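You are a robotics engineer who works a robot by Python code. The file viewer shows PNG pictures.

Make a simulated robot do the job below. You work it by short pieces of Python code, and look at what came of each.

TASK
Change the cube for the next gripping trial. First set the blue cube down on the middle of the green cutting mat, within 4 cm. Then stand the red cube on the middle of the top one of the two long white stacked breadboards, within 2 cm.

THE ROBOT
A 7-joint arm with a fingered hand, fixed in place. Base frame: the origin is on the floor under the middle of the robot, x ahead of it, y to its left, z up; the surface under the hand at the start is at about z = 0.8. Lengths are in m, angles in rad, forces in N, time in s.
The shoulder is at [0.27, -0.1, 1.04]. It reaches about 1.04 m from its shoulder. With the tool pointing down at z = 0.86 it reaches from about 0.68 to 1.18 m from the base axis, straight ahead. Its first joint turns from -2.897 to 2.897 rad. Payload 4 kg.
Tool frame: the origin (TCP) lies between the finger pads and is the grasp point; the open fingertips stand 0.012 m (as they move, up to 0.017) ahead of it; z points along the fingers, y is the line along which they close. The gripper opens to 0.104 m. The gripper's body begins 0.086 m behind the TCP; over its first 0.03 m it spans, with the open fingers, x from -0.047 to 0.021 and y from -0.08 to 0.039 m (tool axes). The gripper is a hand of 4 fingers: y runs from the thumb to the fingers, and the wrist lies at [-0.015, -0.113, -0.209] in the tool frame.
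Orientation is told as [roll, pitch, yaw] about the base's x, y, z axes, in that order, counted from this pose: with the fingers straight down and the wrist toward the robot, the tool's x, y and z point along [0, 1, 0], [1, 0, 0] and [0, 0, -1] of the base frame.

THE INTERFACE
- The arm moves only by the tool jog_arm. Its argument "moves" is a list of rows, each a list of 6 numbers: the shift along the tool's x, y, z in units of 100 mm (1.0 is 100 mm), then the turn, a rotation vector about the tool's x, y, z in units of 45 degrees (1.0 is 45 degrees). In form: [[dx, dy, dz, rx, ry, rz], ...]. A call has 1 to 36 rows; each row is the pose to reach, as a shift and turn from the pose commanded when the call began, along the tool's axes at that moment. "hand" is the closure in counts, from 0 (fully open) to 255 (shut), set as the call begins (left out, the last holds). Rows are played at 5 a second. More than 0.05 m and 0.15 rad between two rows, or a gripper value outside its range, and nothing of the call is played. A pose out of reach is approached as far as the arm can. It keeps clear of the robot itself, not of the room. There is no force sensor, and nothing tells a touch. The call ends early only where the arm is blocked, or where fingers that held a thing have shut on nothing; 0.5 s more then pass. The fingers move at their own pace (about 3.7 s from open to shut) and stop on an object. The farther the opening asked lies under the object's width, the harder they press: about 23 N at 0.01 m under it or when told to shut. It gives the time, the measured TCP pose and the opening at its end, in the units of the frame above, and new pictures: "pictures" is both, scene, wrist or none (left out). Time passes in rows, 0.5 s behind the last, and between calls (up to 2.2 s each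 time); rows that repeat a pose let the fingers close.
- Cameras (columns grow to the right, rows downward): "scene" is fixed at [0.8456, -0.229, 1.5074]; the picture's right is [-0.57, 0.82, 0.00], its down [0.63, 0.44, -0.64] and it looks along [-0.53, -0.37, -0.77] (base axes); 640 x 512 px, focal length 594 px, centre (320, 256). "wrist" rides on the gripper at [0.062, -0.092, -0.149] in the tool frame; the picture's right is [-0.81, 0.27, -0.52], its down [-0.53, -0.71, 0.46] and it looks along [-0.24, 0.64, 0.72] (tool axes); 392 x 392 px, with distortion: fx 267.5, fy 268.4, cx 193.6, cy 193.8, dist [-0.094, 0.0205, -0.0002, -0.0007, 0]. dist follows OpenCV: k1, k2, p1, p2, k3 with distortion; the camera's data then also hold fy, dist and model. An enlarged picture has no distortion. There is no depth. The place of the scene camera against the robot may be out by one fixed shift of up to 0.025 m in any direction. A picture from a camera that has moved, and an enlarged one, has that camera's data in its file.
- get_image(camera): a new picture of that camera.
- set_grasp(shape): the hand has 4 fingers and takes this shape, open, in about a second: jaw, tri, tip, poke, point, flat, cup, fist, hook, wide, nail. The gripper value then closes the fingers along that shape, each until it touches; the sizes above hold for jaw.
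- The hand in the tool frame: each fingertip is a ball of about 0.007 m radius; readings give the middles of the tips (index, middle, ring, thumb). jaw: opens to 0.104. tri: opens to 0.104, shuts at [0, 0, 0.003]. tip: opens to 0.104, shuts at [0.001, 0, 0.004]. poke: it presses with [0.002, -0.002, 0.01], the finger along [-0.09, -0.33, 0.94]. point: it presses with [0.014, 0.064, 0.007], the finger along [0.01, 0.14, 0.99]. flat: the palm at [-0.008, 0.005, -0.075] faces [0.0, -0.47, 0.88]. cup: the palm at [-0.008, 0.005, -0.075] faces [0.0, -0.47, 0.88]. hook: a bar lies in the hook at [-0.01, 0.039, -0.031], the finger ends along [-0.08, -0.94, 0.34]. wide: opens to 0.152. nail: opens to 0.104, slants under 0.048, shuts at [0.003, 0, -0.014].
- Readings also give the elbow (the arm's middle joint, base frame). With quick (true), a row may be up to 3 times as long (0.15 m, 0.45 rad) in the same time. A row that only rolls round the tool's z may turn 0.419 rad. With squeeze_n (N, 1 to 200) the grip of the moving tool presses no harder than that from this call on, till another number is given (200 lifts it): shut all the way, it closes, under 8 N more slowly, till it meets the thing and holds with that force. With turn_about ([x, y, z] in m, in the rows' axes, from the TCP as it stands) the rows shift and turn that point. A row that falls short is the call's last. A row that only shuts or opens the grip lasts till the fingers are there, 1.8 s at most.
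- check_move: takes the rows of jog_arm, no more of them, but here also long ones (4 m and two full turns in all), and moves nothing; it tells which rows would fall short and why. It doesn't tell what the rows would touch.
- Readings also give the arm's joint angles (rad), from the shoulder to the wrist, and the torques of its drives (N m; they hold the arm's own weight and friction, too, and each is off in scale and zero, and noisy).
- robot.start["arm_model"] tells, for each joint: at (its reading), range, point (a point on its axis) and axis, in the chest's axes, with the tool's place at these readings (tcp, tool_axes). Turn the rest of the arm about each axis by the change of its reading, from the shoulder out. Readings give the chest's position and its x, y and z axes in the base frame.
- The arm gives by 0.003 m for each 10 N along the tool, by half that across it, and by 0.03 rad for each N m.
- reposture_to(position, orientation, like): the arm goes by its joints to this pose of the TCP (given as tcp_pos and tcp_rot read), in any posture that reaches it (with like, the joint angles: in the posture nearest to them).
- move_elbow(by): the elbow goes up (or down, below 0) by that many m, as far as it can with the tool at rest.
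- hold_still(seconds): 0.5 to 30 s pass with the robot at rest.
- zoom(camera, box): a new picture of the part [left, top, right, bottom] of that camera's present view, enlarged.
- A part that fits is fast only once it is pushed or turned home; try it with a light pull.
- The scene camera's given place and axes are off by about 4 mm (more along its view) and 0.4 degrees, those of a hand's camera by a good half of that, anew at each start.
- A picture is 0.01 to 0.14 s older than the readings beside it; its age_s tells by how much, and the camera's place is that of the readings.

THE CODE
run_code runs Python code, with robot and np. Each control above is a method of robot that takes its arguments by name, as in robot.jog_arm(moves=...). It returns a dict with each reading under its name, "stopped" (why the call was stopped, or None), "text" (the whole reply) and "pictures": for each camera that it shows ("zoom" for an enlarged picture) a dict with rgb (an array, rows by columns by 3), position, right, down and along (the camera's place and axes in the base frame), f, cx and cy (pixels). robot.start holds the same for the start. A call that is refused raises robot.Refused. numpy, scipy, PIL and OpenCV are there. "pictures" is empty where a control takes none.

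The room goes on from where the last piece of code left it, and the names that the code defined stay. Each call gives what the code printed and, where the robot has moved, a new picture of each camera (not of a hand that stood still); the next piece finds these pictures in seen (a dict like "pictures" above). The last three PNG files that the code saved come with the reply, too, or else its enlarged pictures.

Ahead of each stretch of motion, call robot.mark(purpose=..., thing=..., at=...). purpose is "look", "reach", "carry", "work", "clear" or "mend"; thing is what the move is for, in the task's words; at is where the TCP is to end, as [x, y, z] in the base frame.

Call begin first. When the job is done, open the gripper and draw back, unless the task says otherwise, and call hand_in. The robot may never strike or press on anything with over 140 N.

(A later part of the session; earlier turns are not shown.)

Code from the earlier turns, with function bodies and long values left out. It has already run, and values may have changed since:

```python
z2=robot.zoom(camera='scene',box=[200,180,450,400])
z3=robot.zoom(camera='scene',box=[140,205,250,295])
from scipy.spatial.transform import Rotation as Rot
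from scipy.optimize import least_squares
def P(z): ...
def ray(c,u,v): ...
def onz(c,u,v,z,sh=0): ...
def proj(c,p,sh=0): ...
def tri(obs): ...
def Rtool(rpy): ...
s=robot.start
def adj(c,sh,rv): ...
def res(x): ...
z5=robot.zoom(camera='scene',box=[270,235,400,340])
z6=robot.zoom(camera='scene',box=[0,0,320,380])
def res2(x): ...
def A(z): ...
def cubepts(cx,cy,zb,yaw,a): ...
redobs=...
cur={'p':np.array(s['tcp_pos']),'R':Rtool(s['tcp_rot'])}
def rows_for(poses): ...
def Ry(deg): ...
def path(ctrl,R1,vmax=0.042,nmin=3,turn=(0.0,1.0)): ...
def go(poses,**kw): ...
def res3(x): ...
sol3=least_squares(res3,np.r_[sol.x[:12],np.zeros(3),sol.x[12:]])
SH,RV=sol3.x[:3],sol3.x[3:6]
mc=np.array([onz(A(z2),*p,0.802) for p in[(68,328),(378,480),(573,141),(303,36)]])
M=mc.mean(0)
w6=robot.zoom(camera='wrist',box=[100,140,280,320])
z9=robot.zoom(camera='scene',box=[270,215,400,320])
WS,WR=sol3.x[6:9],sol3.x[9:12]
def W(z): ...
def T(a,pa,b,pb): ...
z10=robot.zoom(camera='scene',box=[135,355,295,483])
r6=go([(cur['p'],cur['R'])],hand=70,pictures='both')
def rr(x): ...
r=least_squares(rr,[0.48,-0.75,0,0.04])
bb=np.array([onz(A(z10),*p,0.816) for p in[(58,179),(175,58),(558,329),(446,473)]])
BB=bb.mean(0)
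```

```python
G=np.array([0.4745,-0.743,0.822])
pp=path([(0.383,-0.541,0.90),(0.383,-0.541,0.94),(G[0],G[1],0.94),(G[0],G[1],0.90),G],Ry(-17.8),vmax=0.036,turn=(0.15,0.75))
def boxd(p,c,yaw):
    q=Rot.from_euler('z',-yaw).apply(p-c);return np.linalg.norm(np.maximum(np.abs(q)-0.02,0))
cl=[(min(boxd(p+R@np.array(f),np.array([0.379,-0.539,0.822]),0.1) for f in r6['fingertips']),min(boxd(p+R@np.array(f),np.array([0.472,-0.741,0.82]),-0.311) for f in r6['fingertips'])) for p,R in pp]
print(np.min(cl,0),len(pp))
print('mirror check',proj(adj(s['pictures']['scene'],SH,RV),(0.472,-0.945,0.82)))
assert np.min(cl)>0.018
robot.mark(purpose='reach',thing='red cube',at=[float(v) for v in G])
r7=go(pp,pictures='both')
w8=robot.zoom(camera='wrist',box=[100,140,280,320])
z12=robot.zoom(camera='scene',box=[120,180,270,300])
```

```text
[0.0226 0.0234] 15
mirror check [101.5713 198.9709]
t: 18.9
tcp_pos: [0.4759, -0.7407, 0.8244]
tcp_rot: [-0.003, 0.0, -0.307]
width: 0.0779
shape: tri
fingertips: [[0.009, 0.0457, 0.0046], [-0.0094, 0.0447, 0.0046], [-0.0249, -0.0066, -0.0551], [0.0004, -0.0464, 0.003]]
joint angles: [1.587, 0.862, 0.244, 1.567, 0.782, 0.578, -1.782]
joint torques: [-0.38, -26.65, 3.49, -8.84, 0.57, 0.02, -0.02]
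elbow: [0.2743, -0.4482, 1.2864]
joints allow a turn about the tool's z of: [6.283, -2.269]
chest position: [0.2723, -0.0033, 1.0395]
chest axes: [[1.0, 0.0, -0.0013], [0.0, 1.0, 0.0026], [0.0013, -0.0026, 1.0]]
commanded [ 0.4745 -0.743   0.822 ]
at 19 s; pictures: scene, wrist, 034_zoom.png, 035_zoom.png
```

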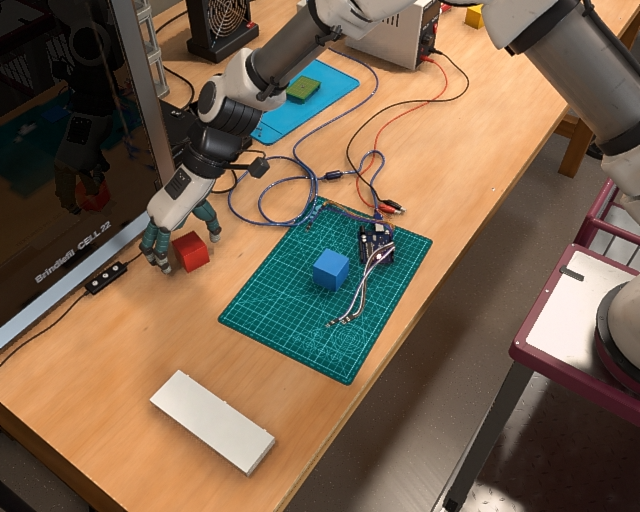

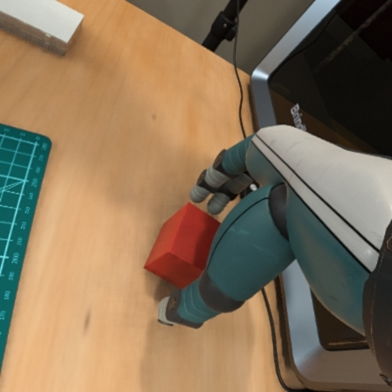

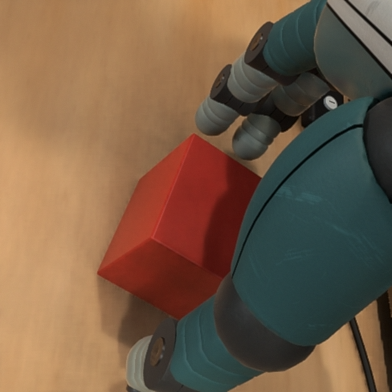

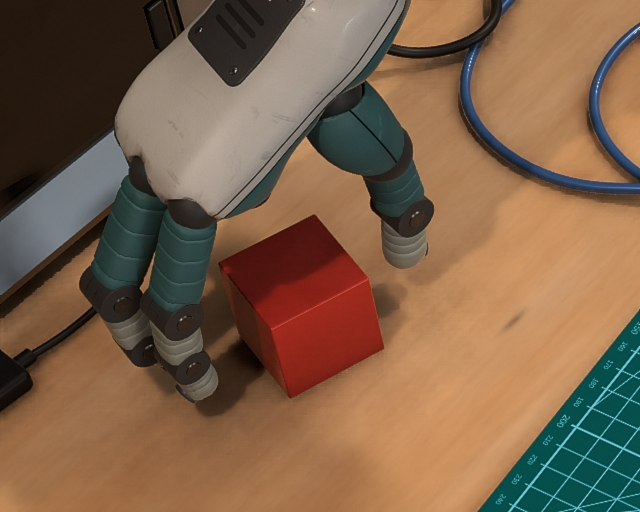

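```python
r8=go([(cur['p'],cur['R'])],hand=255,squeeze_n=12,pictures='both')
w9=robot.zoom(camera='wrist',box=[100,140,280,320])
z13=robot.zoom(camera='scene',box=[120,180,270,300])
```

```text
t: 21.6
tcp_pos: [0.4756, -0.7408, 0.8245]
tcp_rot: [-0.005, 0.0, -0.307]
width: 0.0321
shape: tri
fingertips: [[0.0094, 0.0198, 0.004], [-0.0087, 0.0195, 0.0038], [-0.0256, -0.0068, -0.0607], [0.0, -0.0299, 0.003]]
joint angles: [1.588, 0.862, 0.246, 1.567, 0.782, 0.576, -1.784]
joint torques: [-1.08, -25.65, 3.27, -7.82, 0.43, 0.15, 0.09]
elbow: [0.2743, -0.4482, 1.2864]
joints allow a turn about the tool's z of: [6.283, -2.269]
chest position: [0.2723, -0.0032, 1.0395]
chest axes: [[1.0, 0.0, -0.0013], [0.0, 1.0, 0.0025], [0.0013, -0.0025, 1.0]]
commanded [ 0.4745 -0.743   0.822 ]
at 22 s; pictures: scene, wrist, 038_zoom.png, 039_zoom.png
```

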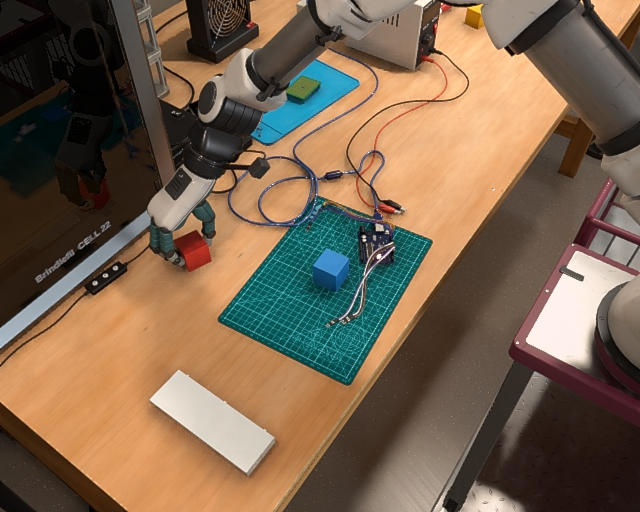

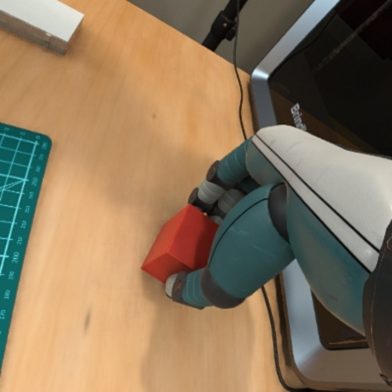

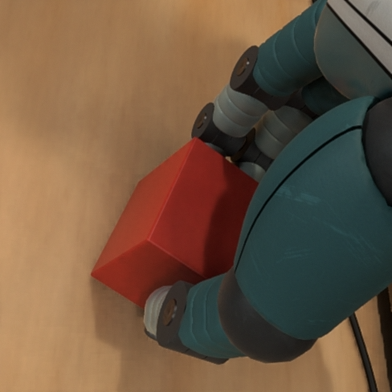

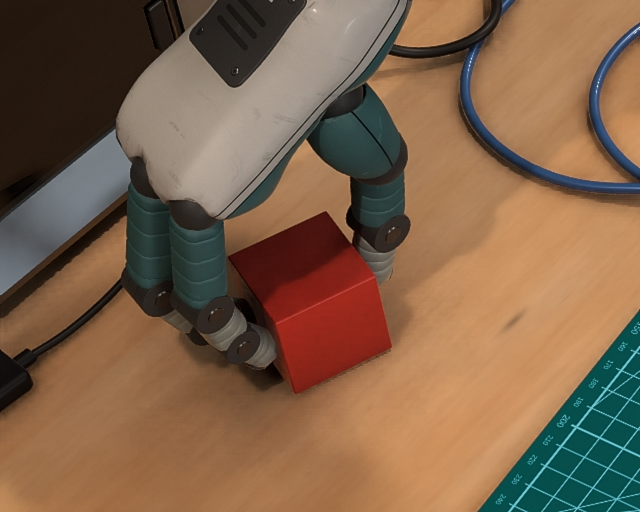

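```python
D=np.array([0.6665,-0.533,0.838])
robot.mark(purpose='carry',thing='red cube',at=[float(v) for v in D])
r9=go(path([(G[0],G[1],0.92),(D[0],D[1],0.93),(D[0],D[1],0.858)],Ry(0),vmax=0.038,turn=(0.15,0.85)),pictures='both')
w10=robot.zoom(camera='wrist',box=[100,140,280,320])
z14=robot.zoom(camera='scene',box=[135,345,295,483])
```

```text
t: 24.9
tcp_pos: [0.6656, -0.532, 0.8591]
tcp_rot: [0.0, -0.007, 0.001]
width: 0.0317
shape: tri
fingertips: [[0.0094, 0.0198, 0.004], [-0.0087, 0.0195, 0.0038], [-0.025, -0.0051, -0.0661], [0.0, -0.0299, 0.003]]
joint angles: [1.353, 0.675, 0.449, 1.918, 0.86, 0.368, -1.822]
joint torques: [-0.92, -20.6, 4.08, -7.61, 0.4, 0.1, 0.07]
elbow: [0.3507, -0.3825, 1.3494]
joints allow a turn about the tool's z of: [6.283, -2.967]
chest position: [0.2716, -0.0022, 1.0392]
chest axes: [[1.0, 0.0001, -0.0015], [-0.0001, 1.0, 0.0021], [0.0015, -0.0021, 1.0]]
commanded [ 0.6665 -0.533   0.858 ]
at 25 s; pictures: scene, wrist, 042_zoom.png, 043_zoom.png
```

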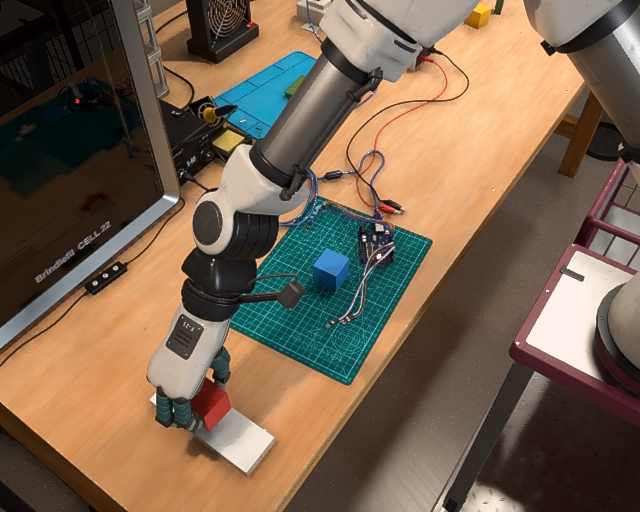

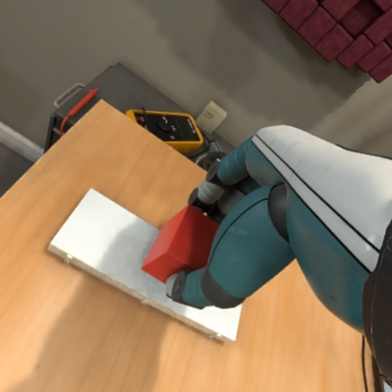

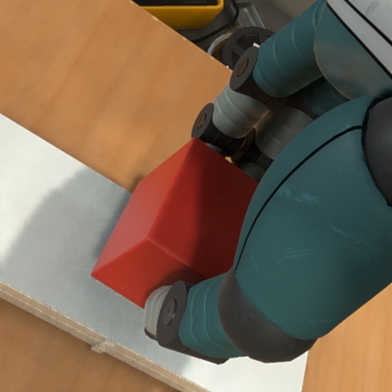

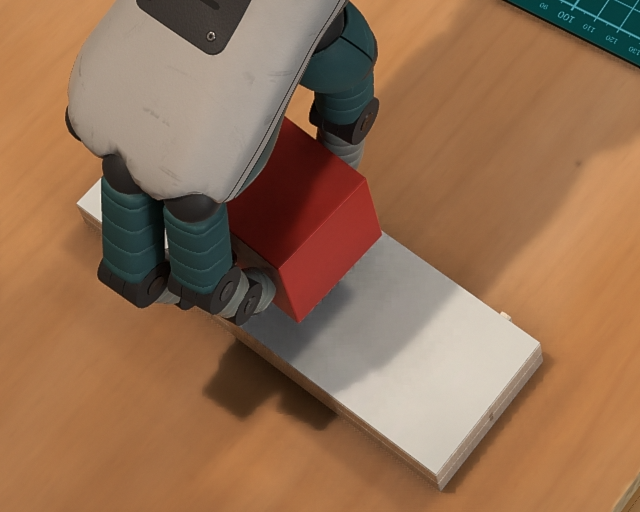

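```python
print('bottom',T(A(z14),(382,235),W(w10),(91,274)))
print('top',T(A(z14),(365,178),W(w10),(148,239)))
print('top2',T(A(z14),(279,267),W(w10),(194,137)))
wc=adj(r9['pictures']['wrist'],WS,WR)
print('bb2',T(A(z14),(540,342),wc,(49,244.5)),'bb1',T(A(z14),(437,475),wc,(91,188)))
```

```text
bottom (array([ 0.6419, -0.5111,  0.8367]), [array([ 0.0001, -0.0006,  0.0002]), array([-0.0001,  0.0006, -0.0002])])
top (array([ 0.6418, -0.5123,  0.8761]), [array([ 0.0001, -0.0004,  0.0001]), array([-0.0001,  0.0004, -0.0001])])
top2 (array([ 0.6806, -0.514 ,  0.8762]), [array([ 0.    , -0.0001,  0.    ]), array([-0.    ,  0.0001, -0.    ])])
bb2 (array([ 0.634 , -0.4513,  0.8133]), [array([ 0.0001, -0.0001,  0.    ]), array([-0.0001,  0.0001, -0.    ])]) bb1 (array([ 0.689 , -0.4512,  0.8145]), [array([ 0.0003, -0.0006,  0.0001]), array([-0.0003,  0.0006, -0.0001])])
at 25 s; pictures: none, as the robot has not moved
```

```python
D=np.array([0.667,-0.533,0.8365])
robot.mark(purpose='carry',thing='red cube',at=[float(v) for v in D])
r10=go(path([D],Ry(0),vmax=0.011))
robot.mark(purpose='clear',thing='red cube',at=[float(v) for v in D])
r11=go([(cur['p'],cur['R'])],hand=70,pictures='both')
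z15=robot.zoom(camera='scene',box=[135,345,295,483])
```

```text
t: 25.8
tcp_pos: [0.667, -0.5316, 0.8395]
tcp_rot: [0.0, -0.007, 0.003]
width: 0.0312
shape: tri
fingertips: [[0.01, 0.0193, 0.0038], [-0.0087, 0.0195, 0.0038], [-0.025, -0.0051, -0.0661], [-0.0005, -0.0317, 0.0023]]
joint angles: [1.37, 0.723, 0.476, 1.918, 0.873, 0.326, -1.861]
joint torques: [-0.42, -19.53, 4.22, -5.78, 0.31, -0.09, -0.03]
elbow: [0.3513, -0.3961, 1.3336]
joints allow a turn about the tool's z of: [6.283, -2.967]
chest position: [0.2715, -0.0022, 1.0392]
chest axes: [[1.0, 0.0, -0.0014], [0.0, 1.0, 0.002], [0.0014, -0.002, 1.0]]
commanded [ 0.667  -0.533   0.8365]
t: 27.3
tcp_pos: [0.668, -0.5314, 0.8395]
tcp_rot: [0.0, -0.007, 0.003]
width: 0.0739
shape: tri
fingertips: [[0.0095, 0.0448, 0.004], [-0.009, 0.0447, 0.0031], [-0.0249, -0.0073, -0.0559], [0.0006, -0.0454, 0.0035]]
joint angles: [1.374, 0.726, 0.48, 1.92, 0.874, 0.323, -1.866]
joint torques: [-0.73, -22.08, 5.26, -6.88, 0.37, 0.16, 0.09]
elbow: [0.3504, -0.3999, 1.3336]
joints allow a turn about the tool's z of: [6.283, -2.967]
chest position: [0.2716, -0.0023, 1.0392]
chest axes: [[1.0, 0.0, -0.0015], [0.0, 1.0, 0.0021], [0.0015, -0.0021, 1.0]]
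commanded [ 0.667  -0.533   0.8365]
at 27 s; pictures: scene, wrist, 047_zoom.png
```

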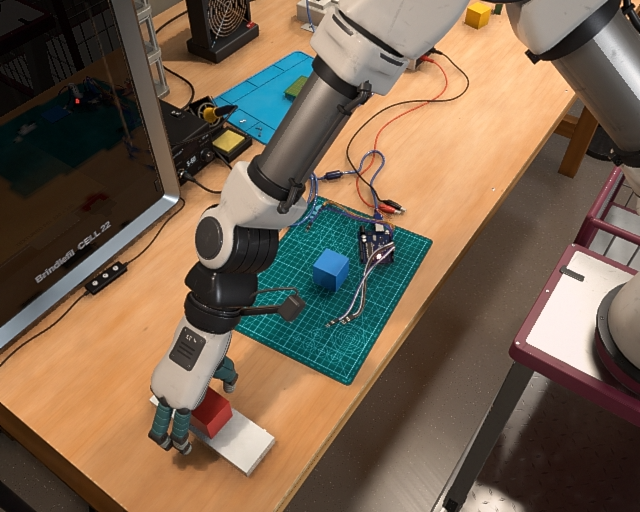

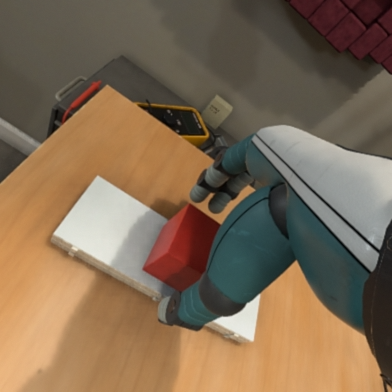

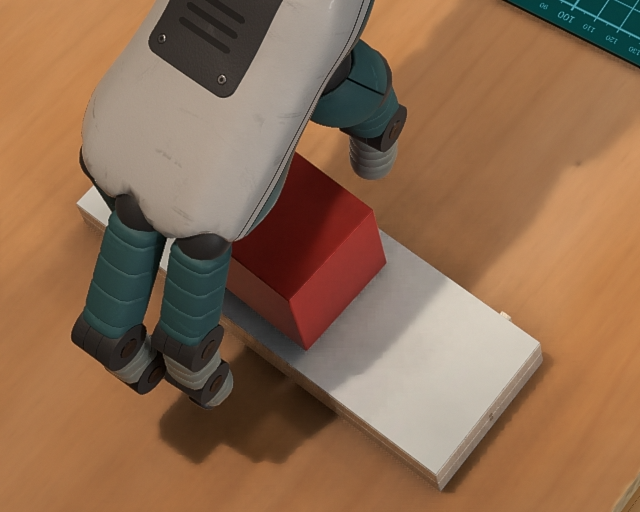

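```python
robot.mark(purpose='clear',thing='red cube',at=[0.65,-0.54,0.98])
r12=go(path([(0.667,-0.533,0.93),(0.65,-0.54,0.98)],Ry(0),vmax=0.036),hand=0,pictures='both')
z16=robot.zoom(camera='scene',box=[135,355,295,483])
z17=robot.zoom(camera='scene',box=[200,180,450,400])
```

```text
t: 29.1
tcp_pos: [0.6501, -0.539, 0.9841]
tcp_rot: [0.0, -0.007, 0.003]
width: 0.1026
shape: tri
fingertips: [[0.0088, 0.0563, 0.0027], [-0.0086, 0.0594, 0.0037], [-0.0246, -0.0074, -0.0545], [0.0001, -0.0594, 0.0022]]
joint angles: [1.306, 0.447, 0.337, 1.855, 0.73, 0.63, -1.58]
joint torques: [-0.45, -18.44, 2.78, -9.29, 0.45, 0.03, 0.12]
elbow: [0.339, -0.3035, 1.4057]
joints allow a turn about the tool's z of: [4.363, -2.793]
chest position: [0.2715, -0.0021, 1.0392]
chest axes: [[1.0, 0.0, -0.0015], [0.0, 1.0, 0.0019], [0.0015, -0.0019, 1.0]]
commanded [ 0.65 -0.54  0.98]
at 29 s; pictures: scene, wrist, 050_zoom.png, 051_zoom.png
```

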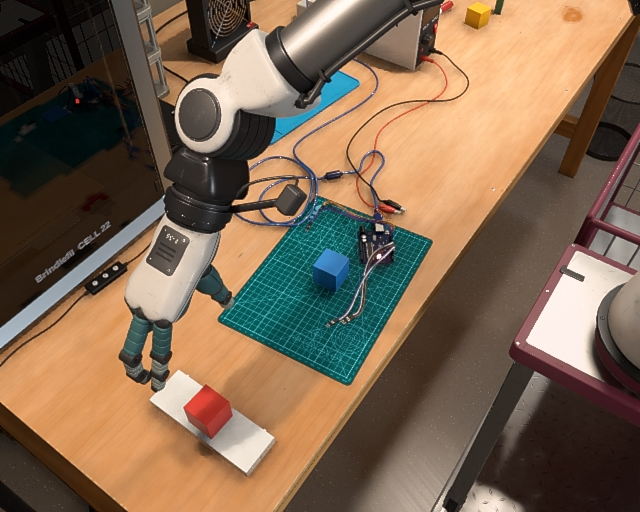

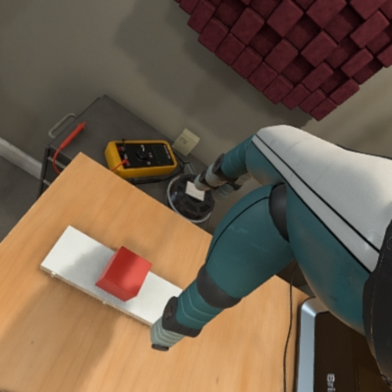

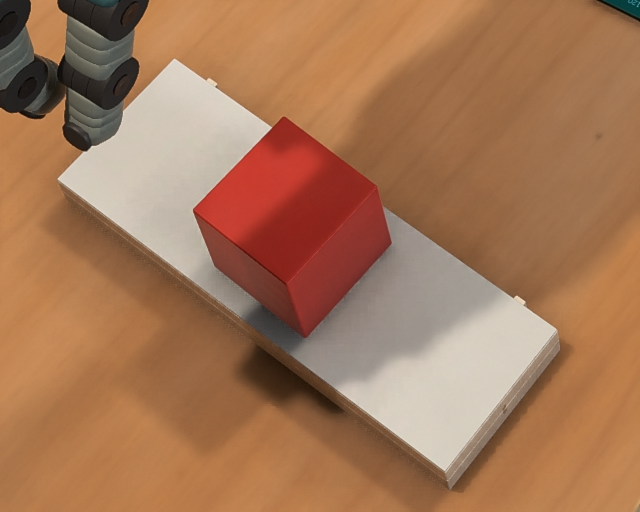

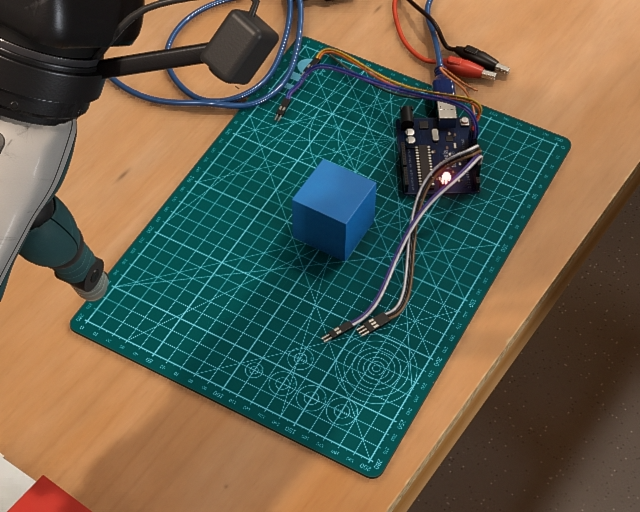

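```python
rc=(onz(A(z16),216,267,0.816)+onz(A(z16),392,243,0.816))/2
bc=(onz(A(z17),293,236,0.802)+onz(A(z17),375,220,0.802))/2
print('red',rc,np.linalg.norm(rc-BB),'blue',bc,np.linalg.norm(bc-M))
```

```text
red [ 0.6615 -0.531   0.816 ] 0.0009781343317341032 blue [ 0.3776 -0.5397  0.802 ] 0.0013360933289594719
at 29 s; pictures: none, as the robot has not moved
```

Request:
hand_in()

```text
Handed in.
```

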